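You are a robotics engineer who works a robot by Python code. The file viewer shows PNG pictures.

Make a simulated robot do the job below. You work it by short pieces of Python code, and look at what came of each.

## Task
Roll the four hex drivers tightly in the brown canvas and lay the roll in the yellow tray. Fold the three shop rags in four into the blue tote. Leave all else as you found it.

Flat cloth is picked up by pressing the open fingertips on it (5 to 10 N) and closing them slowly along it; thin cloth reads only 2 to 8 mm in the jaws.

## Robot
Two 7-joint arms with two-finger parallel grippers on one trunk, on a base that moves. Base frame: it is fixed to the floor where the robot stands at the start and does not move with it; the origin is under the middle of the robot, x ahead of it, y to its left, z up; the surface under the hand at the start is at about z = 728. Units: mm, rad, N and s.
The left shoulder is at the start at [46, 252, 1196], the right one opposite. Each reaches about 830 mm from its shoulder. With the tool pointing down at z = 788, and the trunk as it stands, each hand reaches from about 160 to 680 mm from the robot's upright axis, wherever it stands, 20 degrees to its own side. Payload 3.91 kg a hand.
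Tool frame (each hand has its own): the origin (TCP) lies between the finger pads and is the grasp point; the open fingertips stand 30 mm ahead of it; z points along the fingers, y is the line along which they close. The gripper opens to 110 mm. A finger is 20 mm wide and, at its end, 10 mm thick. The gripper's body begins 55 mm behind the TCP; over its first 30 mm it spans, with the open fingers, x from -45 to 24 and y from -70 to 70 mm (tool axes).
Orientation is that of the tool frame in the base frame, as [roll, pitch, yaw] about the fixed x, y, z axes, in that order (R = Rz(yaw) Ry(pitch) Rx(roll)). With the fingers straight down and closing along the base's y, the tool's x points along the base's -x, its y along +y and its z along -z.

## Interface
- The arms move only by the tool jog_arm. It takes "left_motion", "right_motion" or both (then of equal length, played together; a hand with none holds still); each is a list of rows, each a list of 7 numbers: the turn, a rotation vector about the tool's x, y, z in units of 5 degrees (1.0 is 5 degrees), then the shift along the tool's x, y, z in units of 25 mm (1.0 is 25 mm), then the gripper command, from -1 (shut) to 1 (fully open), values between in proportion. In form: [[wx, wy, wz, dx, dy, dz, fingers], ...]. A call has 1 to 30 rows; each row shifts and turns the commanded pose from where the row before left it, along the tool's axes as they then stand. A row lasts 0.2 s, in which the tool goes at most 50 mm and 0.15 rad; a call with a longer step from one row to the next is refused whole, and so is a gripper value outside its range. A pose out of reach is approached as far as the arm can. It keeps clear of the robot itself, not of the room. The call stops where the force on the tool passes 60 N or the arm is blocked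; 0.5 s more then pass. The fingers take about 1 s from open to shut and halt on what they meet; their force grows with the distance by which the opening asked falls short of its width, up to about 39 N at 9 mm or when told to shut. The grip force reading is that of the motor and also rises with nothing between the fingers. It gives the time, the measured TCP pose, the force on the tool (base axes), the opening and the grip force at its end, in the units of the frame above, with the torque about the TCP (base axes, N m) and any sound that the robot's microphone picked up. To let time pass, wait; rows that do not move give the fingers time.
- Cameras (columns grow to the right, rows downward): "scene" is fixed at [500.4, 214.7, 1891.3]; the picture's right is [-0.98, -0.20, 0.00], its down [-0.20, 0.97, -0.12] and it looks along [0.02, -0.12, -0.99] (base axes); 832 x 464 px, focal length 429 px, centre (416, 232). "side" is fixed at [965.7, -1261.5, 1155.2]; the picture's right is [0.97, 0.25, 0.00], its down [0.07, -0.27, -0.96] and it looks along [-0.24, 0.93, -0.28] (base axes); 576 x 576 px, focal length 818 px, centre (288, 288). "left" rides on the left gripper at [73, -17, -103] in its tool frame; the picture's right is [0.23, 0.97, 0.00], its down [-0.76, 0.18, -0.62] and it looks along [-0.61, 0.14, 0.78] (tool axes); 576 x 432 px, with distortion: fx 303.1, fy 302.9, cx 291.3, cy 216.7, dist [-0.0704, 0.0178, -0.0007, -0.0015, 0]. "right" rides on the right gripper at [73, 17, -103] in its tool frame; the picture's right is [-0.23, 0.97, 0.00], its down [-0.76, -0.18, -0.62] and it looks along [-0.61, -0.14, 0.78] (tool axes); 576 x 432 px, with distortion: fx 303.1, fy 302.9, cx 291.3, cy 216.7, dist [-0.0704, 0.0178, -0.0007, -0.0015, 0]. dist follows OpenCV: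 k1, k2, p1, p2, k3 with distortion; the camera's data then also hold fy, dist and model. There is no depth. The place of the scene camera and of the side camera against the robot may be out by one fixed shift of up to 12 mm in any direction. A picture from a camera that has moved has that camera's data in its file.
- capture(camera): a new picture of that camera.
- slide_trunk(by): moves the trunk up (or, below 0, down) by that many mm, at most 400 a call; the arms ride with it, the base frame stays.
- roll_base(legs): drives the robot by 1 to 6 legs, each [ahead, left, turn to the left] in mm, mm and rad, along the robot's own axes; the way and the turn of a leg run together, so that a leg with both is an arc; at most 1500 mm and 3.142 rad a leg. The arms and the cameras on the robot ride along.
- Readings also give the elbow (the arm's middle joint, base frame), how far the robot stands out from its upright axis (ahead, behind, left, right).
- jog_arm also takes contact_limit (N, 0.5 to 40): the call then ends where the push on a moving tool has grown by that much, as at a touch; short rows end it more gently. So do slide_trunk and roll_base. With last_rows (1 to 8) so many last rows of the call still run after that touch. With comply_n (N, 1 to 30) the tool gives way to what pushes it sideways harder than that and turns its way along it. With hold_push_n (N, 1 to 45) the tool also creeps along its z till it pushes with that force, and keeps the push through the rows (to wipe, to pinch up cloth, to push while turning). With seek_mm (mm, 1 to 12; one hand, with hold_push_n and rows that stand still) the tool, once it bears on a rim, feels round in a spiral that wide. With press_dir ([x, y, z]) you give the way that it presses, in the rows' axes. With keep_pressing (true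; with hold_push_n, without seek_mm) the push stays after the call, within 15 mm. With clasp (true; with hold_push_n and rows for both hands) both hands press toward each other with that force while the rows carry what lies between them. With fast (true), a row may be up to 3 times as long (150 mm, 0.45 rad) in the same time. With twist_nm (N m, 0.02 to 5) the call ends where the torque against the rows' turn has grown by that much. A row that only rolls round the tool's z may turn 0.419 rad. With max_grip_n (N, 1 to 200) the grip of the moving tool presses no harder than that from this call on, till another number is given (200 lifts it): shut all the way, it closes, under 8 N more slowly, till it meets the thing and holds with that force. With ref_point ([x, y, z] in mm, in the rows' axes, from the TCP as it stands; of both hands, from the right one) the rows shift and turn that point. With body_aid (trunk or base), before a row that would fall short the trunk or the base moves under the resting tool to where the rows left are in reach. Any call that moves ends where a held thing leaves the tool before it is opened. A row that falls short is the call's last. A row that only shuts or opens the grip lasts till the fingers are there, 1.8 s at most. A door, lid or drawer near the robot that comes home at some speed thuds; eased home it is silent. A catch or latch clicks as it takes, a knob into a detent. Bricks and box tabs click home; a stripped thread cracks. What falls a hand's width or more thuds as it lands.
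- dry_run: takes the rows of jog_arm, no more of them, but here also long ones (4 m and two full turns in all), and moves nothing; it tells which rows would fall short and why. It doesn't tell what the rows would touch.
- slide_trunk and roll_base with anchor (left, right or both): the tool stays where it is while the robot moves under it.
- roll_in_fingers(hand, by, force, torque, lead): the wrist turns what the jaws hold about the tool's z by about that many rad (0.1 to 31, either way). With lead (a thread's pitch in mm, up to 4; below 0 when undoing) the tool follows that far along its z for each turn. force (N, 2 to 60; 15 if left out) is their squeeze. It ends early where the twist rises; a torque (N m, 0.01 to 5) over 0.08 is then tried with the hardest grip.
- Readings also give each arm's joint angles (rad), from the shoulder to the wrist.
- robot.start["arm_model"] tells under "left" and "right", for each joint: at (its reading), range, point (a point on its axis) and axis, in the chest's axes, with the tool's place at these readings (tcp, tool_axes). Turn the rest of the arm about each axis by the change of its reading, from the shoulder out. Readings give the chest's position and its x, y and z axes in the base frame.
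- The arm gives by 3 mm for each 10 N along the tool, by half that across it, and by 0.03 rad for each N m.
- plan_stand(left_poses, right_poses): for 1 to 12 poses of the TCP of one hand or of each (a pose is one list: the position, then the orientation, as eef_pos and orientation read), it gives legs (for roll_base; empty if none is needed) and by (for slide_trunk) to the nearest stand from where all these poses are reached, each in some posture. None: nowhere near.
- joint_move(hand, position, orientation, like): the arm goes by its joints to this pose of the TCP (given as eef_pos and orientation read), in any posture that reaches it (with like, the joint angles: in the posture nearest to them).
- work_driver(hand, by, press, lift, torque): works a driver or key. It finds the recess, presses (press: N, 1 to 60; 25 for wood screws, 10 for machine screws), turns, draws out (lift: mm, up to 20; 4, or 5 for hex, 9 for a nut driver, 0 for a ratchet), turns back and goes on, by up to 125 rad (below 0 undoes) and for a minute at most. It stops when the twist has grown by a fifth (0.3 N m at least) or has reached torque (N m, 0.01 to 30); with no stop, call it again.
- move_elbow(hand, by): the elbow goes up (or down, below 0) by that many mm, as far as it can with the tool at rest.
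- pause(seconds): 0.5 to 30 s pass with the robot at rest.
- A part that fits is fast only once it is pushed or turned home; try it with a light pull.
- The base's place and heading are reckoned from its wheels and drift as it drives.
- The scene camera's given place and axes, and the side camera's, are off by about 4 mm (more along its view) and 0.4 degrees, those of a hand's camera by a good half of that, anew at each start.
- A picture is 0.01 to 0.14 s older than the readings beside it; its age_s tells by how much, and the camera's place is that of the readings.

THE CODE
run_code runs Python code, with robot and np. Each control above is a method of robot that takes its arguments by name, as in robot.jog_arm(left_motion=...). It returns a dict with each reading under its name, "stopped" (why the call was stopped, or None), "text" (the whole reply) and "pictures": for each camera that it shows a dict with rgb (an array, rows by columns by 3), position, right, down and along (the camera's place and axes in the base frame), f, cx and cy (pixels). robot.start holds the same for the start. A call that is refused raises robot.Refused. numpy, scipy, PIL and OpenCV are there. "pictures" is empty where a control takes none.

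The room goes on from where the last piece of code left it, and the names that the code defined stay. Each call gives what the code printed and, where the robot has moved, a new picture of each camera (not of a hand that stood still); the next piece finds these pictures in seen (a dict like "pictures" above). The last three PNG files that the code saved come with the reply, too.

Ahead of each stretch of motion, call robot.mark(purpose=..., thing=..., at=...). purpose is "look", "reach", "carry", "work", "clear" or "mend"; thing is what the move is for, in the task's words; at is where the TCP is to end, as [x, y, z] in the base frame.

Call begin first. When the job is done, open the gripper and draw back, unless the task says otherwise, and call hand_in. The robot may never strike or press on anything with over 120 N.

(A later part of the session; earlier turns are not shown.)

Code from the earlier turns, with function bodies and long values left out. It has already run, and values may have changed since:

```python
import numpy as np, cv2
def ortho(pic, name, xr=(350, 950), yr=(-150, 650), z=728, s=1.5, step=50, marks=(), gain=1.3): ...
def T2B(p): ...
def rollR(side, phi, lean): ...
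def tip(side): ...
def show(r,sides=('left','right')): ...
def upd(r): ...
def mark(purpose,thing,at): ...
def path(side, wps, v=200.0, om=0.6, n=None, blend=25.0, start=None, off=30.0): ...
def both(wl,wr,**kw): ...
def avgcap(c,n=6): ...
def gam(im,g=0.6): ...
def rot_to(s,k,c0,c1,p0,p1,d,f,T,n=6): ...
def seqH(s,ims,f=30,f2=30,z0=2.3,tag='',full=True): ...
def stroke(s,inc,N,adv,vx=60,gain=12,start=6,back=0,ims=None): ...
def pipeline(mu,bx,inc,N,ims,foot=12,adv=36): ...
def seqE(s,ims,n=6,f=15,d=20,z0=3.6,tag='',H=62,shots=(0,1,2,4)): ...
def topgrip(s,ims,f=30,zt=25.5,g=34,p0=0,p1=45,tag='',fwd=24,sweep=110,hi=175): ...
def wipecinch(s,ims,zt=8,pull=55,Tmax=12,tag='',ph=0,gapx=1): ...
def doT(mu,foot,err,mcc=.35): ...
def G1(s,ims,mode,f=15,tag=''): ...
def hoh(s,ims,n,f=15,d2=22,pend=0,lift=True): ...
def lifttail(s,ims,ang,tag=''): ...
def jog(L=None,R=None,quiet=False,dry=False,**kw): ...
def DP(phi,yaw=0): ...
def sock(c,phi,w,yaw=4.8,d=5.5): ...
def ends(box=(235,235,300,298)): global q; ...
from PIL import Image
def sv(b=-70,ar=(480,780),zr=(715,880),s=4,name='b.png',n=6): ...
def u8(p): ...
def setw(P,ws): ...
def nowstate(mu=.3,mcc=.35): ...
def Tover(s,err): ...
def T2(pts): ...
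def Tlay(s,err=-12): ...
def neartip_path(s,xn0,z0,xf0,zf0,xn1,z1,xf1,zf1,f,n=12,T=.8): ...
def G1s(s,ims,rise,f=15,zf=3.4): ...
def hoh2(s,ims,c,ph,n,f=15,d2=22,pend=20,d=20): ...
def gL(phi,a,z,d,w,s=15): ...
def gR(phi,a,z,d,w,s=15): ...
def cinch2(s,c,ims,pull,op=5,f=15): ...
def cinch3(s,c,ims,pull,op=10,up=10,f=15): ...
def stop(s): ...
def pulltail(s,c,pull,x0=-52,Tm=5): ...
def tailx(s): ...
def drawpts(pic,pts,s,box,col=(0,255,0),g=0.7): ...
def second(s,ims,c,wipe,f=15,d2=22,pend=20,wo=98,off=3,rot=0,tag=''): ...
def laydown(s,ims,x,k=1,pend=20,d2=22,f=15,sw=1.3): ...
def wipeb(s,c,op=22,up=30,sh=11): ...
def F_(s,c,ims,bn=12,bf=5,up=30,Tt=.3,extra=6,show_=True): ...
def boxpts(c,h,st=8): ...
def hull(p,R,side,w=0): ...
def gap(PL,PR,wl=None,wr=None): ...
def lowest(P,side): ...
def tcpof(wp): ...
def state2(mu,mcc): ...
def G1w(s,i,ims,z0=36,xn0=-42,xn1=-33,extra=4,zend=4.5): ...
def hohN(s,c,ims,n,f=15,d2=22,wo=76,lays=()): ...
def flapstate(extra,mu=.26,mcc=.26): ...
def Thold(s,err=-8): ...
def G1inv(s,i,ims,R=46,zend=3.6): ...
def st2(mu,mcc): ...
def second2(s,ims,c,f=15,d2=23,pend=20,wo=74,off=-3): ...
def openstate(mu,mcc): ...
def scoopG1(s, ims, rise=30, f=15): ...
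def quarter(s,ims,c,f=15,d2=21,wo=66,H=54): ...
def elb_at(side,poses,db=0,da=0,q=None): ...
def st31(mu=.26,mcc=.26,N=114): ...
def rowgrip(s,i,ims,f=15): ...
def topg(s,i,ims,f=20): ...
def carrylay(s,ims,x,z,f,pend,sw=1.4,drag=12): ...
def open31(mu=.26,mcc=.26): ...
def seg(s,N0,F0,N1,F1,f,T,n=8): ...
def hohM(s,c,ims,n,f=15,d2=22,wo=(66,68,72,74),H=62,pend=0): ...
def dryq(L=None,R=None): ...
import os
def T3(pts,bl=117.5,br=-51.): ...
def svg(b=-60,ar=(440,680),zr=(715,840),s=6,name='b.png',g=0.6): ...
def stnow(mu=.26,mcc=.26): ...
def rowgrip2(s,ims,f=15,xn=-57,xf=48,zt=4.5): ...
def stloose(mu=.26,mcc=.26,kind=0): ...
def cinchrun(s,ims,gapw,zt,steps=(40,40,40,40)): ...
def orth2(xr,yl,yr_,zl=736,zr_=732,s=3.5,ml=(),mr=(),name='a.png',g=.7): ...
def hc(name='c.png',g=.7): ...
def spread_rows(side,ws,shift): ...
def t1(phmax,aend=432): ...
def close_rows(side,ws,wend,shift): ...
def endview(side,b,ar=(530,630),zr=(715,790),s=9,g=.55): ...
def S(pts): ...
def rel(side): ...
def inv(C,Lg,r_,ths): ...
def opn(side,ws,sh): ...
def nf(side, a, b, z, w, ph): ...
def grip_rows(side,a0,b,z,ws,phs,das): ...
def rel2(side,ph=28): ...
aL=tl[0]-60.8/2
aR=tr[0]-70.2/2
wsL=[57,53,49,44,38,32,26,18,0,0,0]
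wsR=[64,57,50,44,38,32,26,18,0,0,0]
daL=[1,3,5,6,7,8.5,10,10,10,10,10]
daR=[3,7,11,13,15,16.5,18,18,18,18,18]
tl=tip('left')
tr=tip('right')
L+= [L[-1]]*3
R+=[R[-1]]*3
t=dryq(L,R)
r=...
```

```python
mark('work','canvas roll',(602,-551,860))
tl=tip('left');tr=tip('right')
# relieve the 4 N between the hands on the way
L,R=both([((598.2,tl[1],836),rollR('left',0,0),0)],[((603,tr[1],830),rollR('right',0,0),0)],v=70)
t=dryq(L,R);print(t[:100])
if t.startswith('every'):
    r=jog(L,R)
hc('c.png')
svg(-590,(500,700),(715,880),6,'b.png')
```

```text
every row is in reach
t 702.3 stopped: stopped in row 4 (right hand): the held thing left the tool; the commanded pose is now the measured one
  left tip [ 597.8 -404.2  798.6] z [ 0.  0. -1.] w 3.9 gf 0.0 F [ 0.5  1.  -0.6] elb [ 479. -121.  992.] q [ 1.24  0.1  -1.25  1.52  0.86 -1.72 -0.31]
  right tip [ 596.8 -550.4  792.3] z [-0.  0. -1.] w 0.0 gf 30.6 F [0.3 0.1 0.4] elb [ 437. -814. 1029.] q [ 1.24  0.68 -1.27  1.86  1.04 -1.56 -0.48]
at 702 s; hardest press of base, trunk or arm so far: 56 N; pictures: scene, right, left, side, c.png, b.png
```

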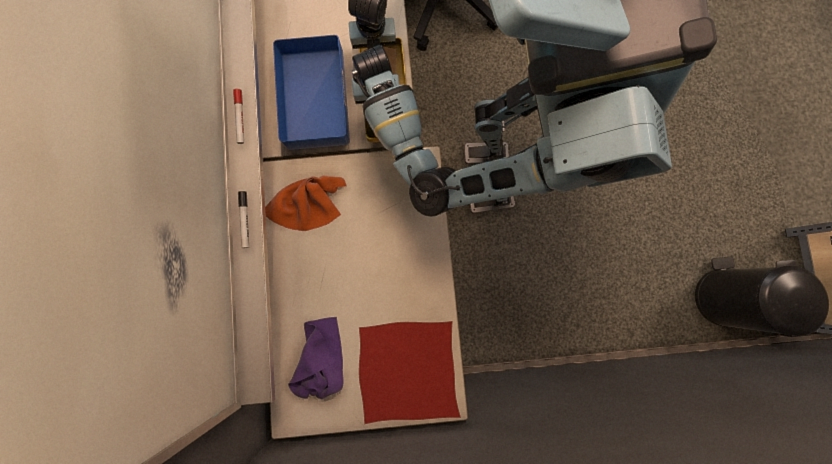

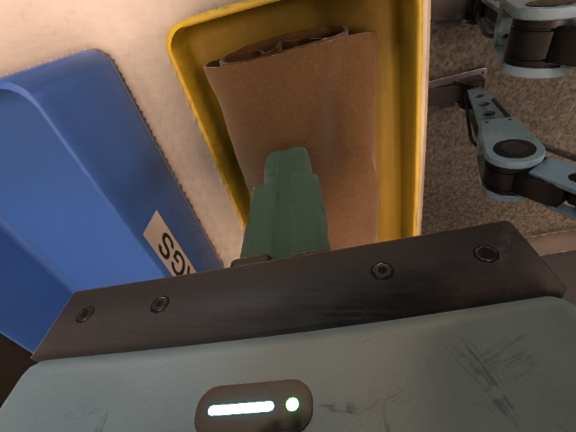

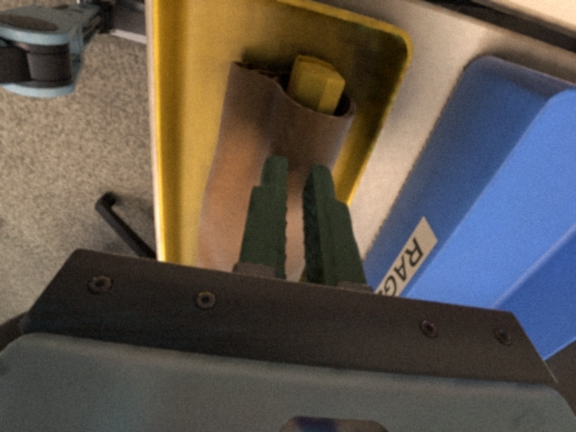

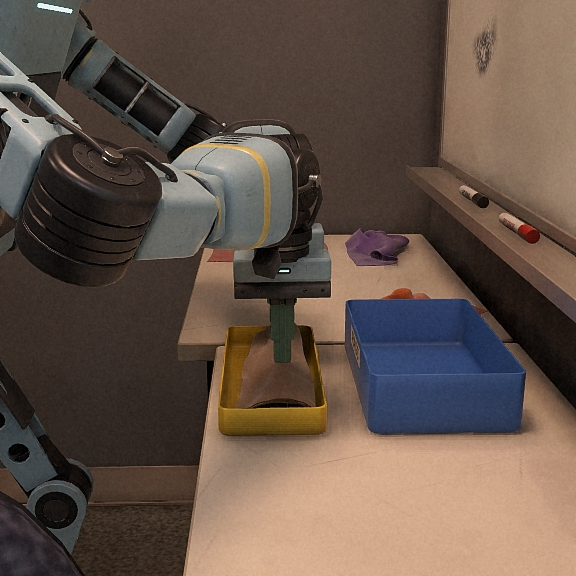

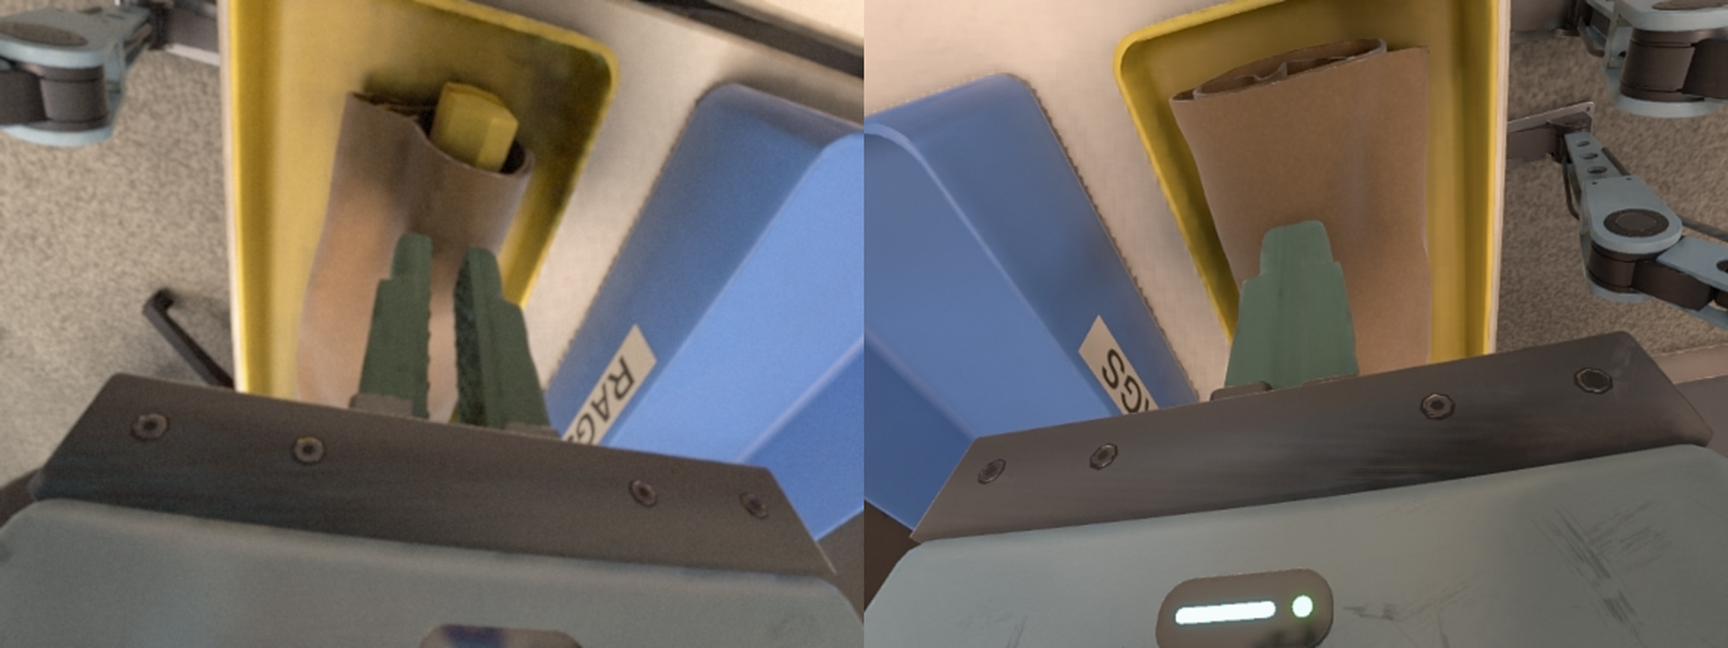

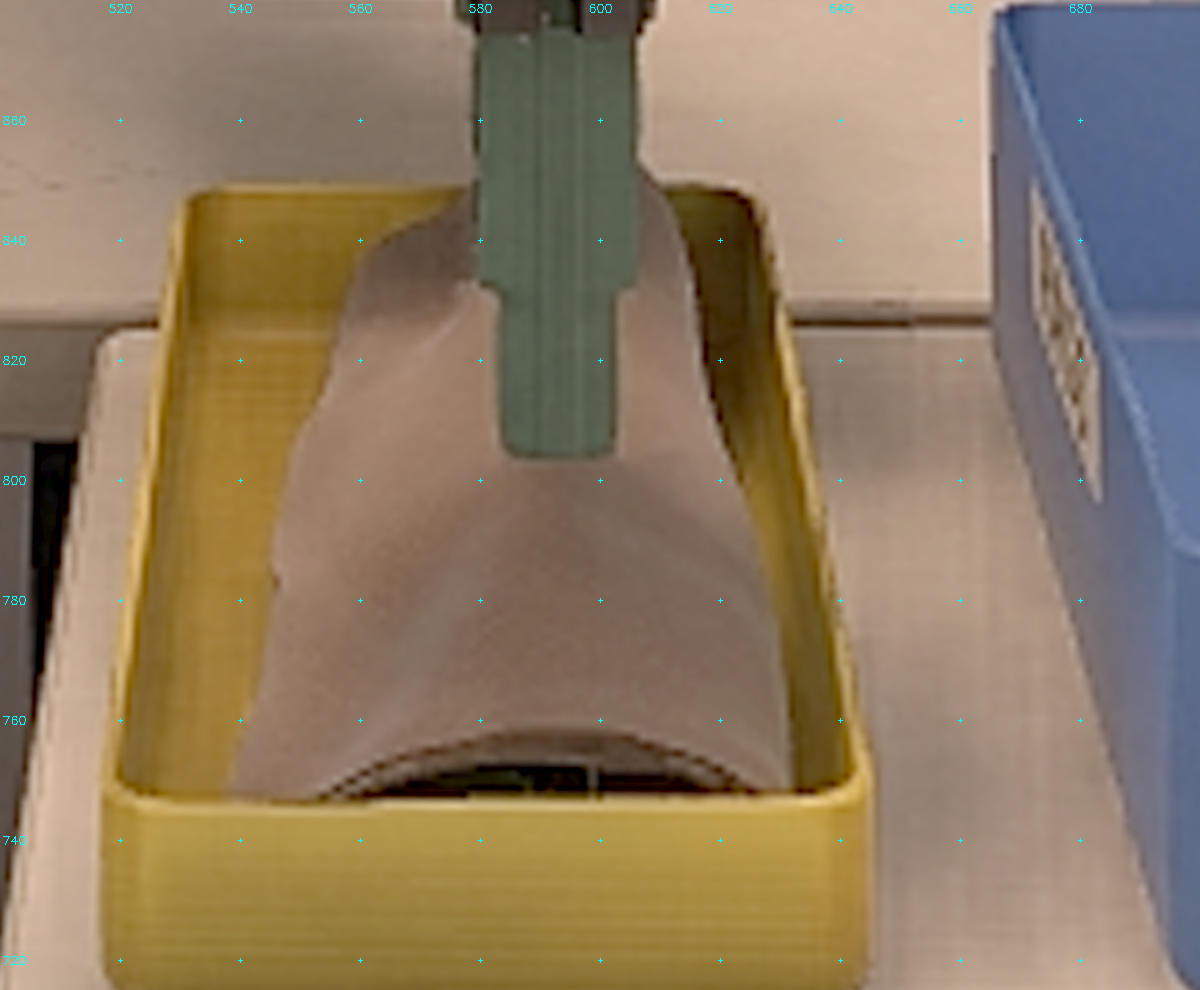

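```python
orth2((515,655),(-440,-325),(-625,-510),zl=745,zr_=738,s=6,name='a.png')
A=endview('left',-366,ar=(520,650),zr=(720,800),s=7);B=endview('right',-592,ar=(520,650),zr=(715,795),s=7)
Image.fromarray(np.hstack([A,B])).save('b.png')
sc=avgcap('scene',6)
ortho(sc,'c.png',xr=(500,680),yr=(-640,-310),z=745,s=4,step=20,gain=1.5)
```

```text
at 702 s; hardest press of base, trunk or arm so far: 56 N; pictures: a.png, b.png, c.png
```

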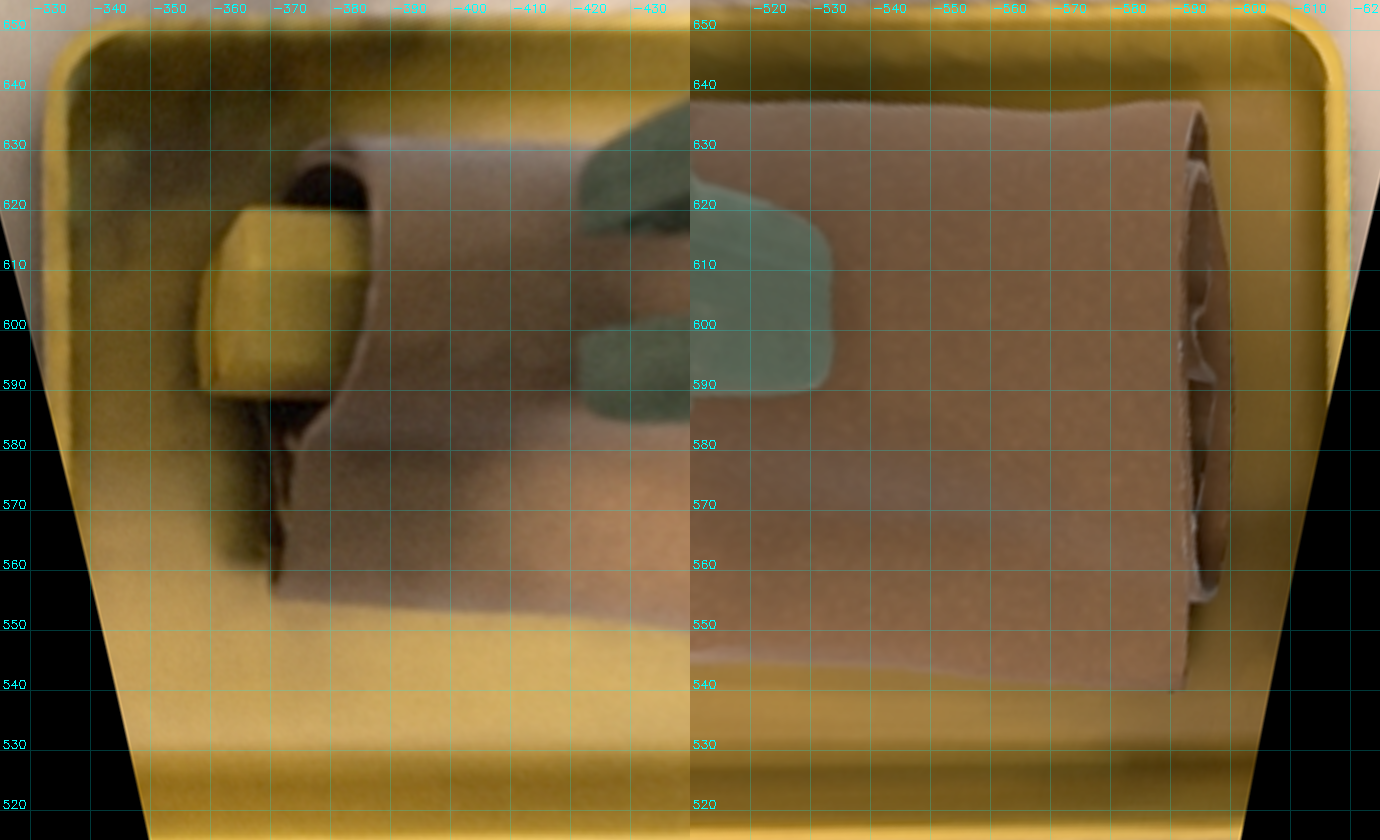

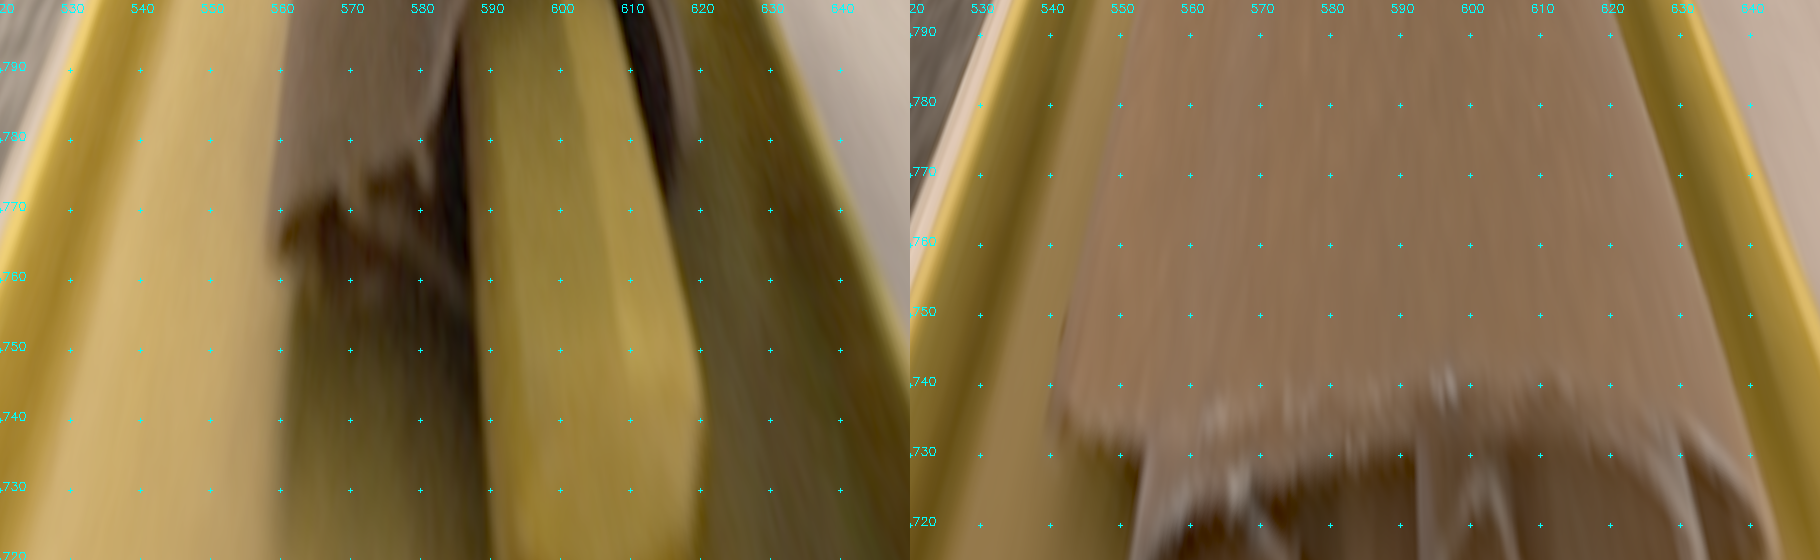

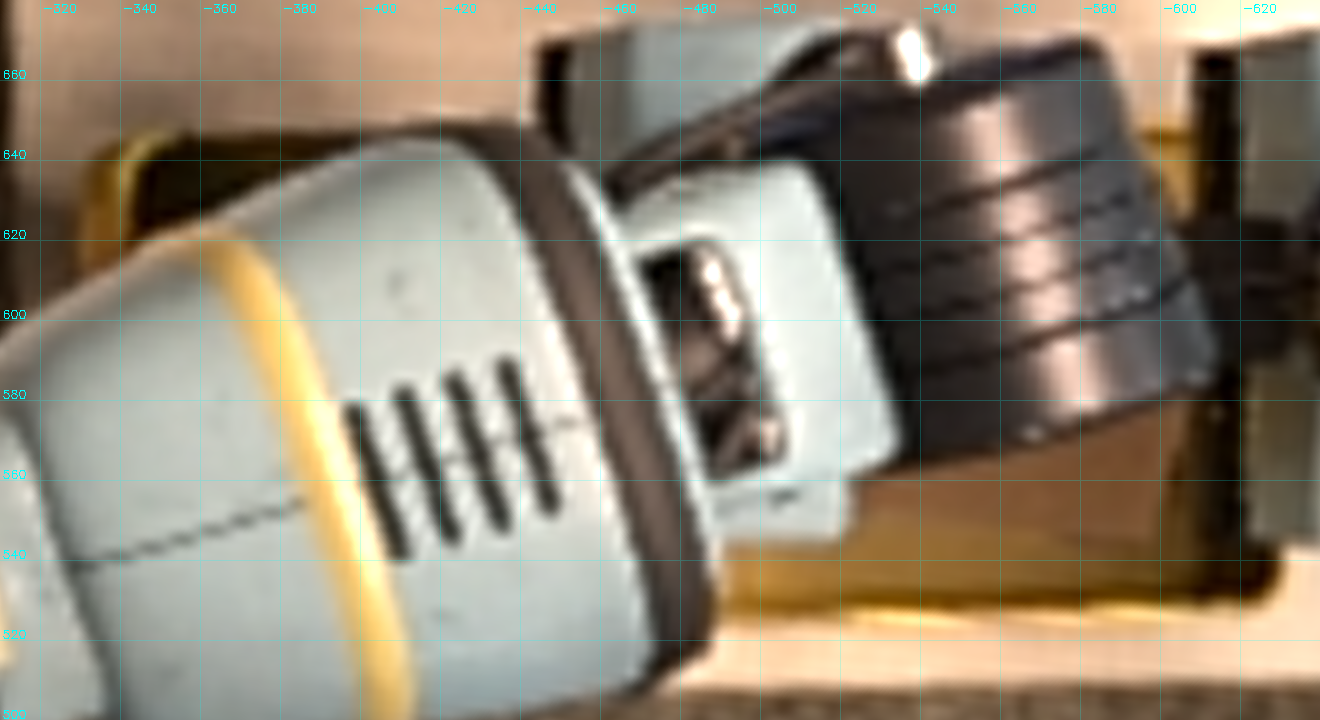

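```python
svg(-572,(530,650),(735,790),12,'b.png',g=0.42)
l=avgcap('left',8);l['rgb']=gam(l['rgb'],.6)
ims=[]
for z in (752,772,783):
    ortho(l,'_l.png',xr=(540,650),yr=(-400,-335),z=z,s=8,step=10,gain=1);ims.append(np.array(Image.open('_l.png')))
os.remove('_l.png');Image.fromarray(np.hstack(ims)).save('a.png')
print(l['position'])
rr=avgcap('right',8);print(rr['position'])
Image.fromarray(gam(rr['rgb'][0:110,180:400],.6)).resize((1540,770),Image.BICUBIC).save('c.png')
```

```text
[ 578.67520184 -329.046863    928.20307498]
[ 580.83729123 -622.7530245   925.19802795]
at 702 s; hardest press of base, trunk or arm so far: 56 N; pictures: b.png, a.png, c.png
```

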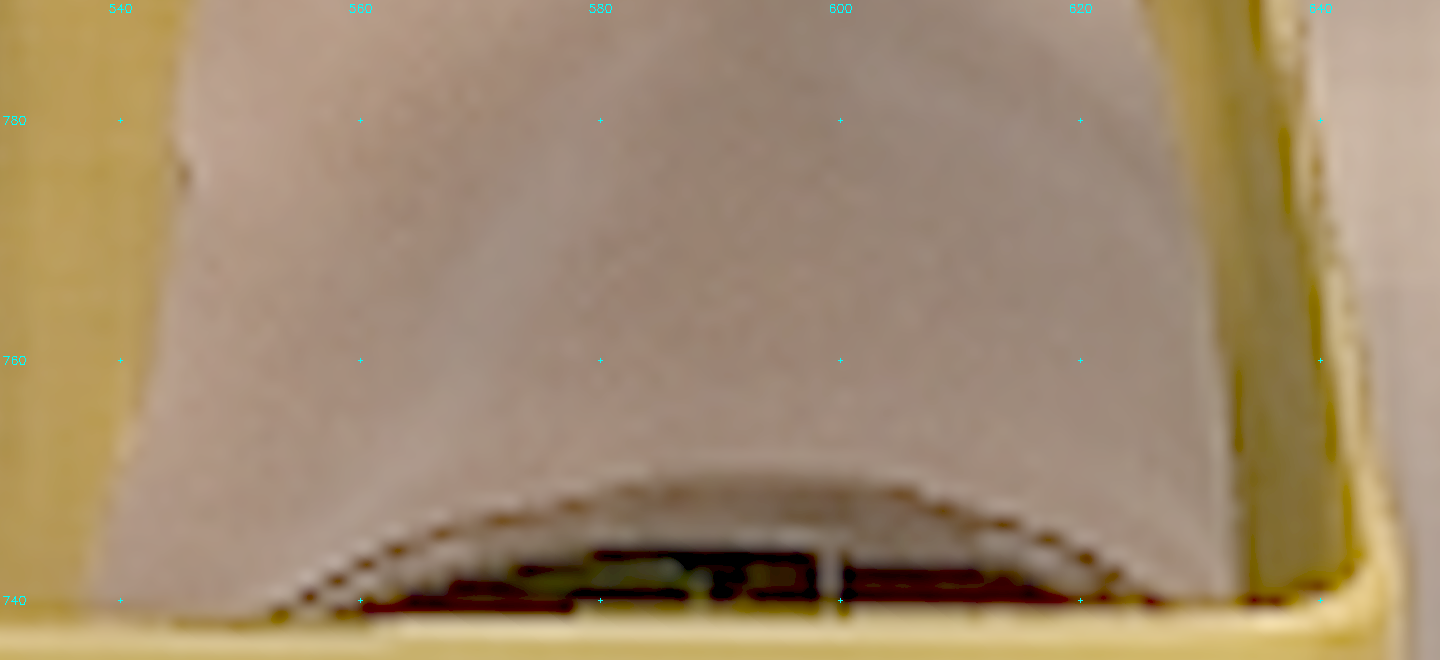

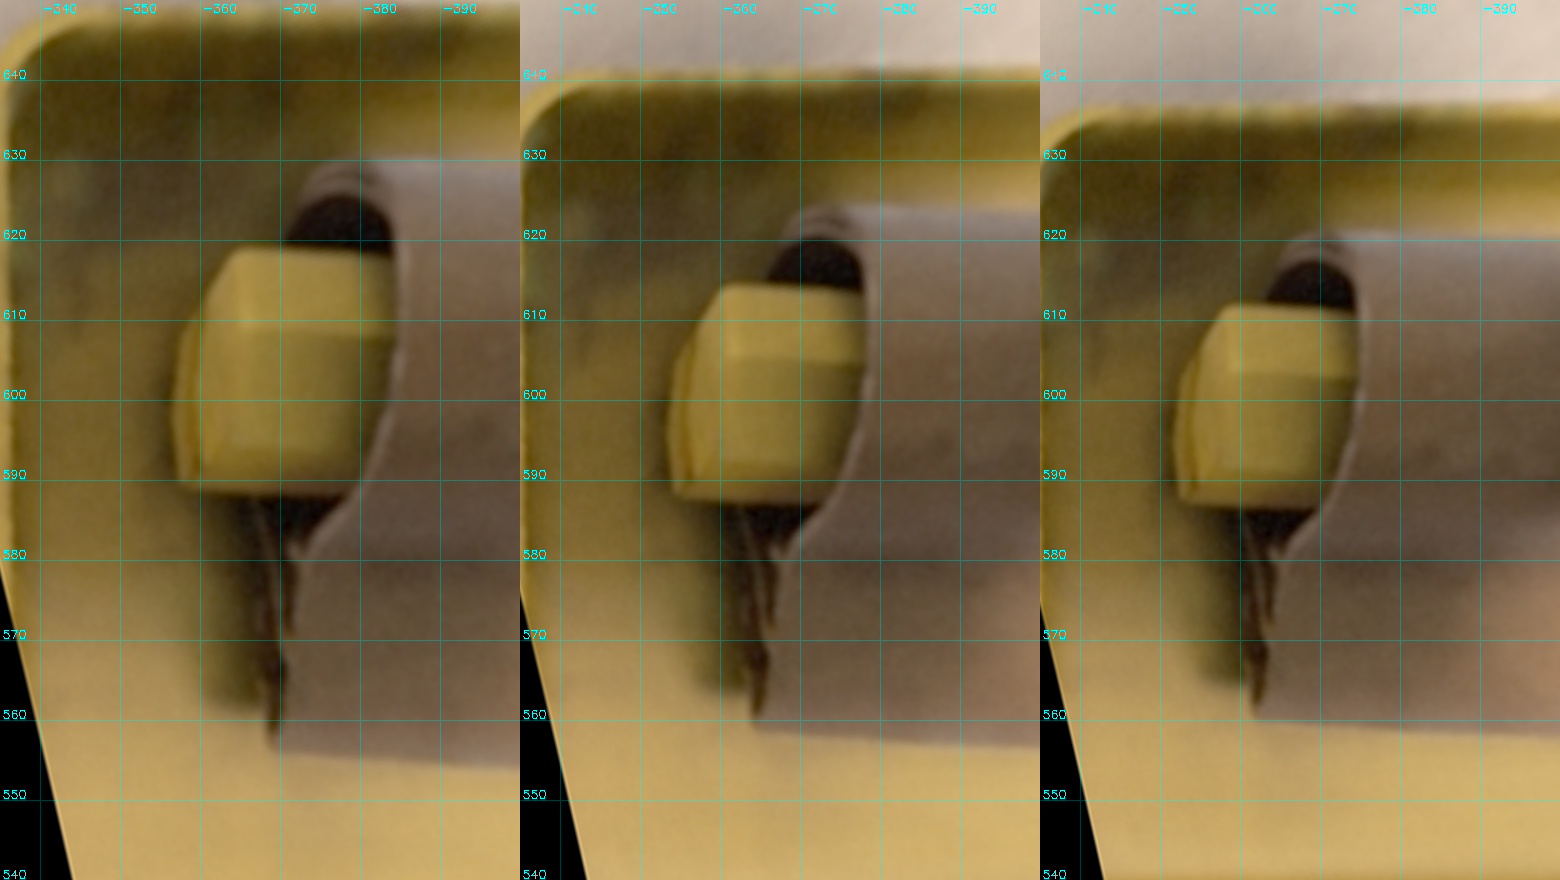

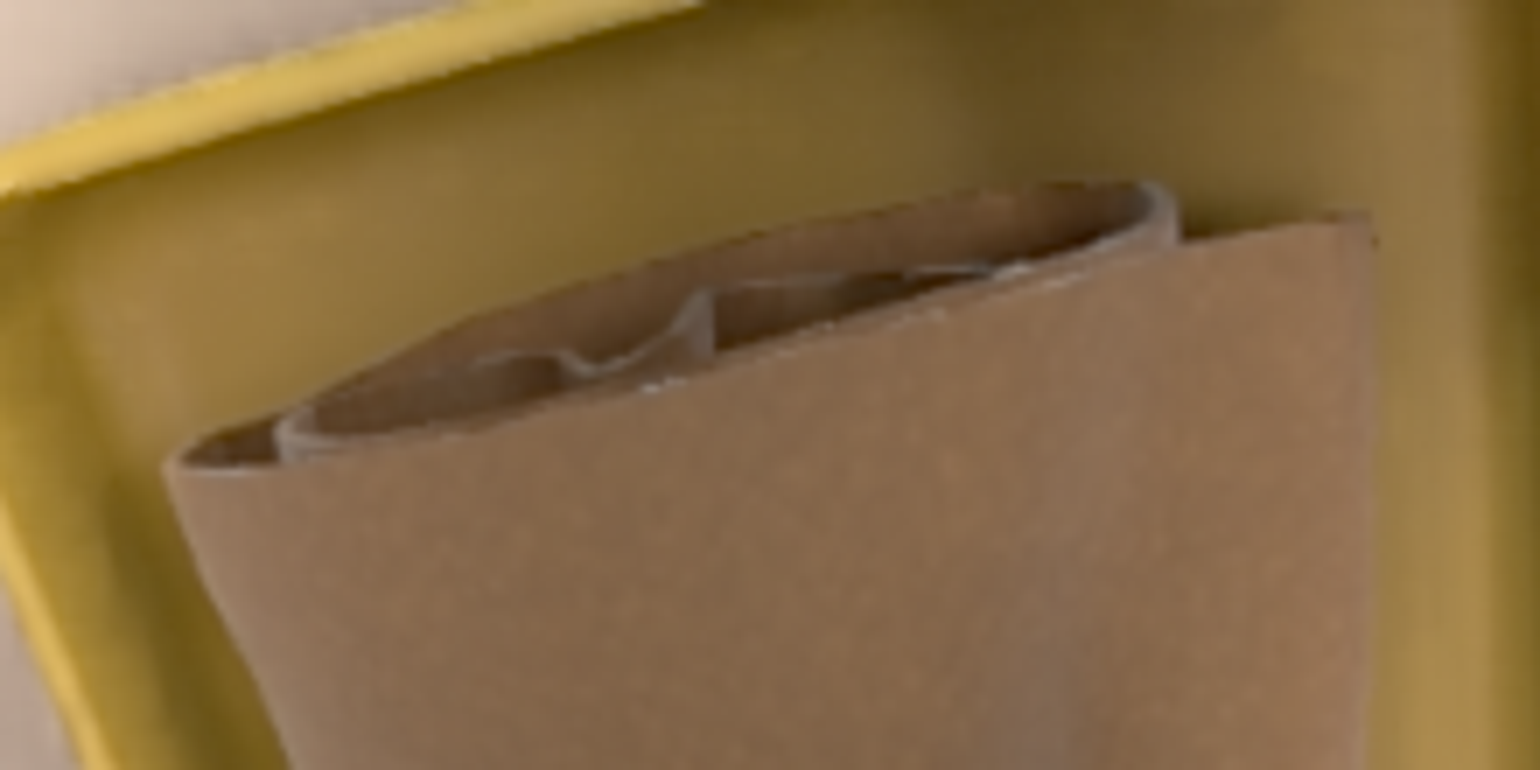

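```python
robot.mark(purpose='mend',thing='canvas roll',at=[float(x) for x in T2B((596,-548,769))])
bl,br=-405,-546
# left: round the stack
wl=[((603,bl,797),rollR('left',0,0),46),((604.5,bl,788),rollR('left',0,0),49),((604,bl,765),rollR('left',0,0),50),((602,bl,746),rollR('left',0,0),50)]
wr=[nf('right',574,br,778,66,-12),nf('right',570,br,756,70,-17),nf('right',561,br,740.5,70,-15),nf('right',560.5,br,738.5,70,0)]
n=16
L=path('left',wl,n=n,v=60,om=0.35,blend=6);R=path('right',wr,n=n,v=60,om=0.35,blend=5)
for x in R: print((x[0]+30*x[1][:,2]).round(1),x[1][:,2].round(2),round(x[2],1))
for x in L: print((x[0]+30*x[1][:,2]).round(1),round(x[2],1))
print(gap(L,R))
print(dryq(L,R)[:200])
```

```text
[ 597.9 -549.9  791.5] [ 0.02  0.   -1.  ] 7.3
[ 599.9 -549.   789.8] [ 0.07  0.   -1.  ] 21.8
[ 602.  -548.   788.2] [ 0.11  0.   -0.99] 36.4
[ 604.1 -547.   786.6] [ 0.16  0.   -0.99] 50.9
[ 605.8 -546.2  784.1] [ 0.21  0.   -0.98] 65.5
[ 605.2 -546.   777.7] [ 0.24 -0.   -0.97] 67.5
[ 604.1 -546.   770.2] [ 0.27  0.   -0.96] 69.1
[ 601.7 -546.   763. ] [ 0.29  0.   -0.96] 70.0
[ 598.1 -546.   755.9] [ 0.27  0.   -0.96] 70.0
[ 595.2 -546.   749.9] [ 0.25  0.   -0.97] 70.0
[ 594.9 -546.   747.4] [ 0.21  0.   -0.98] 70.0
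[ 595.1 -546.   745.4] [ 0.16  0.   -0.99] 70.0
[ 595.2 -546.   743.4] [ 0.12 -0.   -0.99] 70.0
[ 595.3 -546.   741.5] [ 0.07  0.   -1.  ] 70.0
[ 595.4 -546.   739.5] [ 0.02  0.   -1.  ] 70.0
[ 595.5 -546.   738.5] [-0. -0. -1.] 70.0
[ 599.4 -404.5  797.9] 15.6
[ 601.9 -404.8  795.9] 46.0
[ 603.5 -405.   793. ] 47.3
[ 604.1 -405.   789.4] 48.5
[ 604.3 -405.   785.6] 49.1
[ 604.4 -405.   781.9] 49.3
[ 604.3 -405.   778.1] 49.4
[ 604.2 -405.   774.3] 49.6
[ 604.1 -405.   770.5] 49.8
[ 604.  -405.   766.7] 49.9
[ 603.7 -405.   763. ] 50.0
[ 603.4 -405.   759.2] 50.0
[ 603.  -405.   755.4] 50.0
[ 602.6 -405.   751.6] 50.0
[ 602.2 -405.   747.9] 50.0
[ 602. -405.  746.] 50.0
[56. 54. 53. 52. 51. 51. 51. 51. 51. 51. 51. 51. 51. 51. 51. 51.]
every row is in reach
at 702 s; hardest press of base, trunk or arm so far: 56 N; pictures: scene, side
```

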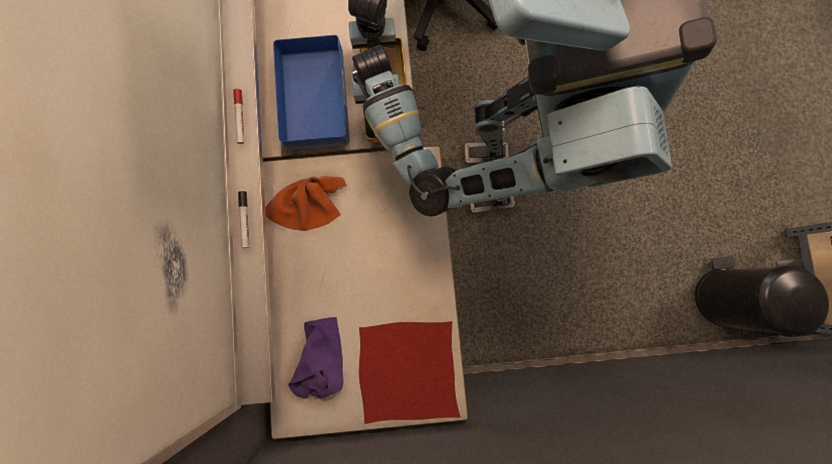

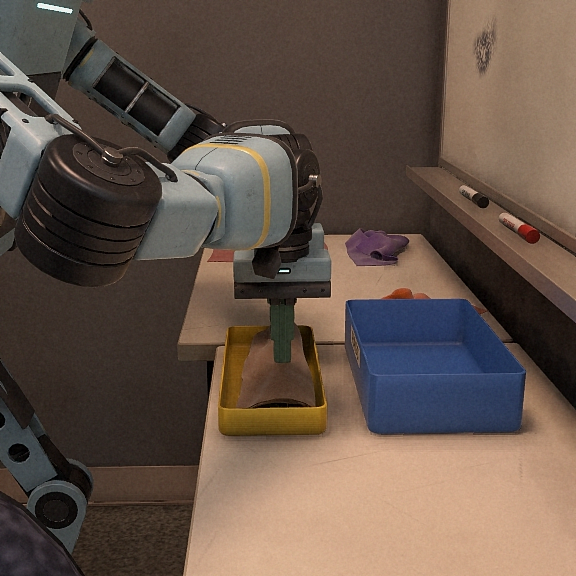

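```python
r=jog(L,R,contact_limit=8)
hc('c.png')
svg(-590,(500,680),(715,830),6,'b.png')
```

```text
t 706.5 stopped: None
  left tip [ 602.1 -405.3  747. ] z [-0.  0. -1.] w 49.9 gf 0.0 F [0.1 0.4 3.6] elb [ 468. -128.  978.] q [ 1.18  0.08 -1.29  1.39  0.81 -1.6  -0.38]
  right tip [ 595.2 -545.4  738.6] z [-0.  0. -1.] w 68.6 gf 0.0 F [-0.3  0.4  0.9] elb [ 430. -802. 1007.] q [ 1.17  0.63 -1.31  1.75  0.96 -1.47 -0.5 ]
at 706 s; hardest press of base, trunk or arm so far: 56 N; pictures: scene, right, left, side, c.png, b.png
```

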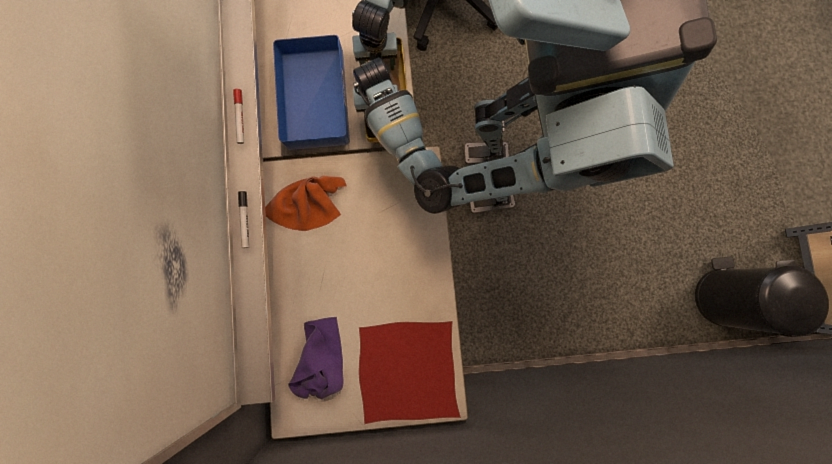

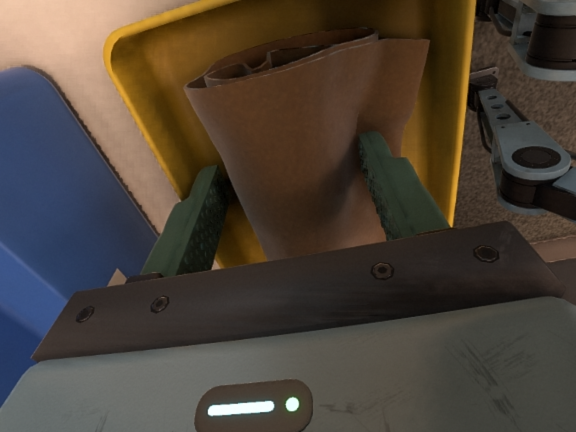

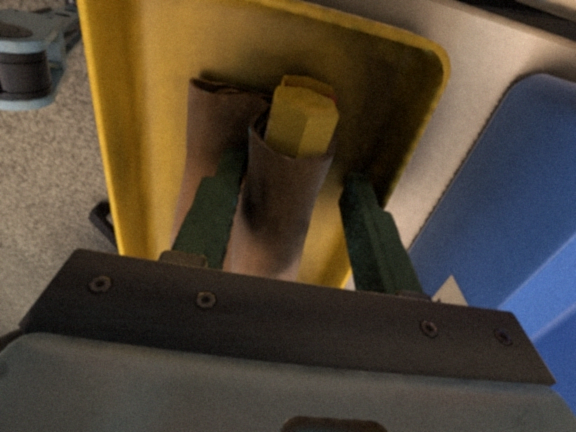

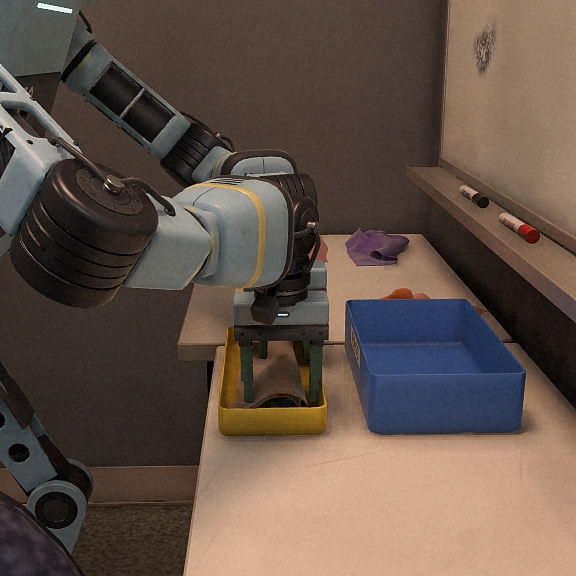

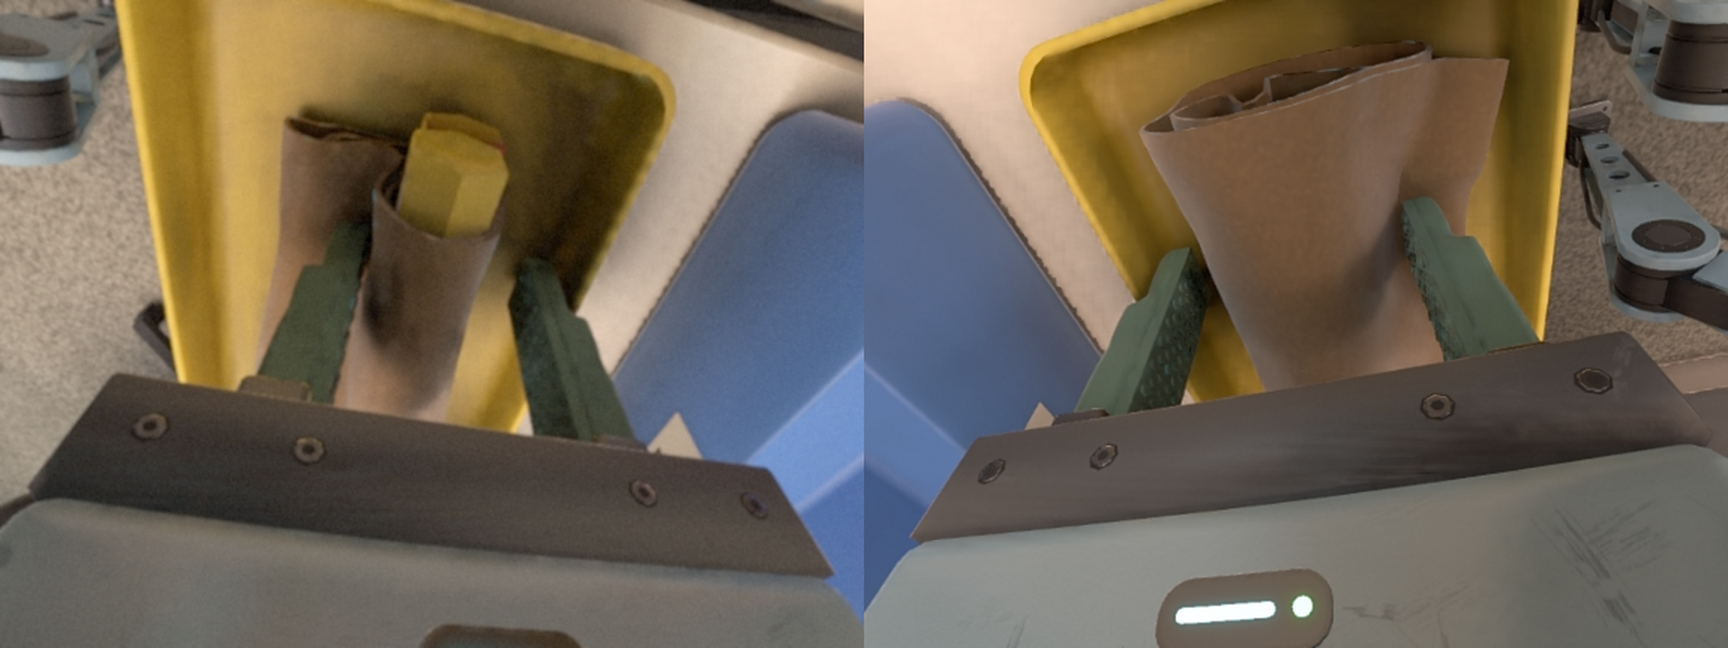

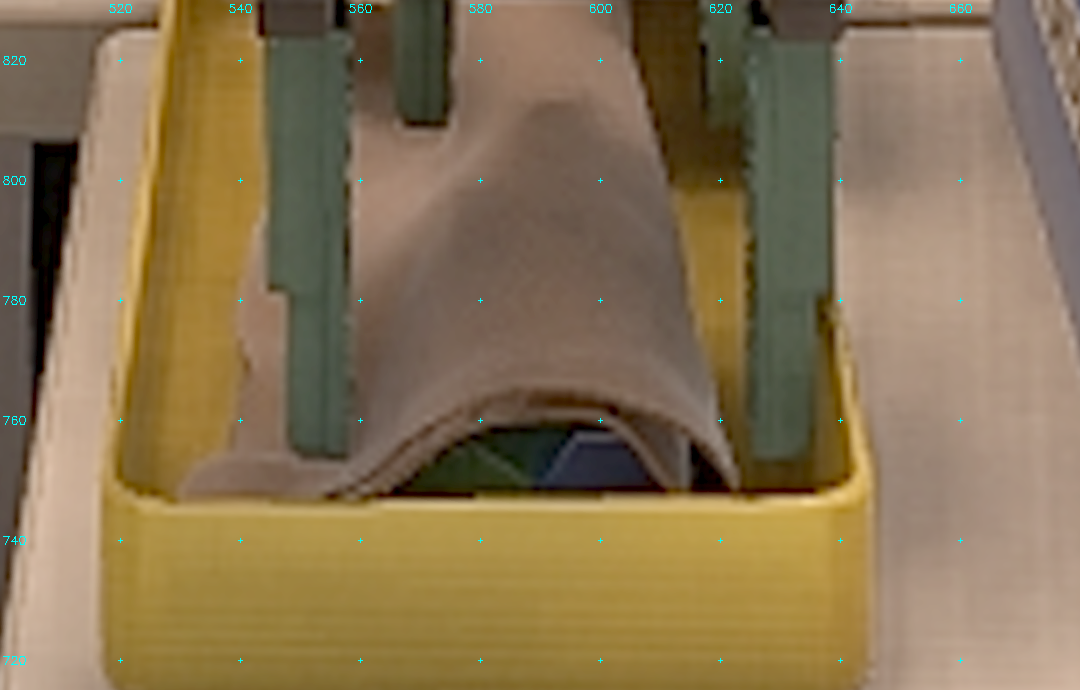

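```python
tl=tip('left');tr=tip('right')
def rows(side,b,spec):
    Rm=rollR(side,0,0)
    return [(np.array([a,b,z+30.]),Rm,w) for a,z,w in spec]
L=rows('left',tl[1],[(601.5,746,46),(600.5,745.5,42),(599.5,745,38),(598.5,744.5,34),(598,744,30),(597.5,744,26),(597.5,744,20),(597.5,744,12),(597.5,744,0),(597.5,744,0),(597.5,744,0)])
R=rows('right',tr[1],[(594.5,738.5,63),(594,738.5,57),(593.5,738.5,52),(593,738,48),(593,737,44),(593,736,40),(593,735.3,34),(593,735,24),(593,735,0),(593,735,0),(593,735,0)])
t=dryq(L,R);print(t[:100])
if t.startswith('every'):
    r=jog(L,R,max_grip_n=200)
hc('c.png')
svg(-590,(500,680),(715,830),6,'b.png')
```

```text
every row is in reach
t 709.5 stopped: None
  left tip [ 597.  -405.7  746. ] z [-0.   -0.01 -1.  ] w 28.6 gf 36.5 F [-0.1  0.8  6.3] elb [ 466. -125.  976.] q [ 1.18  0.08 -1.3   1.4   0.81 -1.6  -0.38]
  right tip [ 593.1 -545.2  738.3] z [-0. -0. -1.] w 28.3 gf 38.7 F [-0.2  0.5  9.1] elb [ 429. -801. 1006.] q [ 1.17  0.63 -1.31  1.75  0.95 -1.47 -0.49]
at 710 s; hardest press of base, trunk or arm so far: 56 N; pictures: scene, right, left, side, c.png, b.png
```

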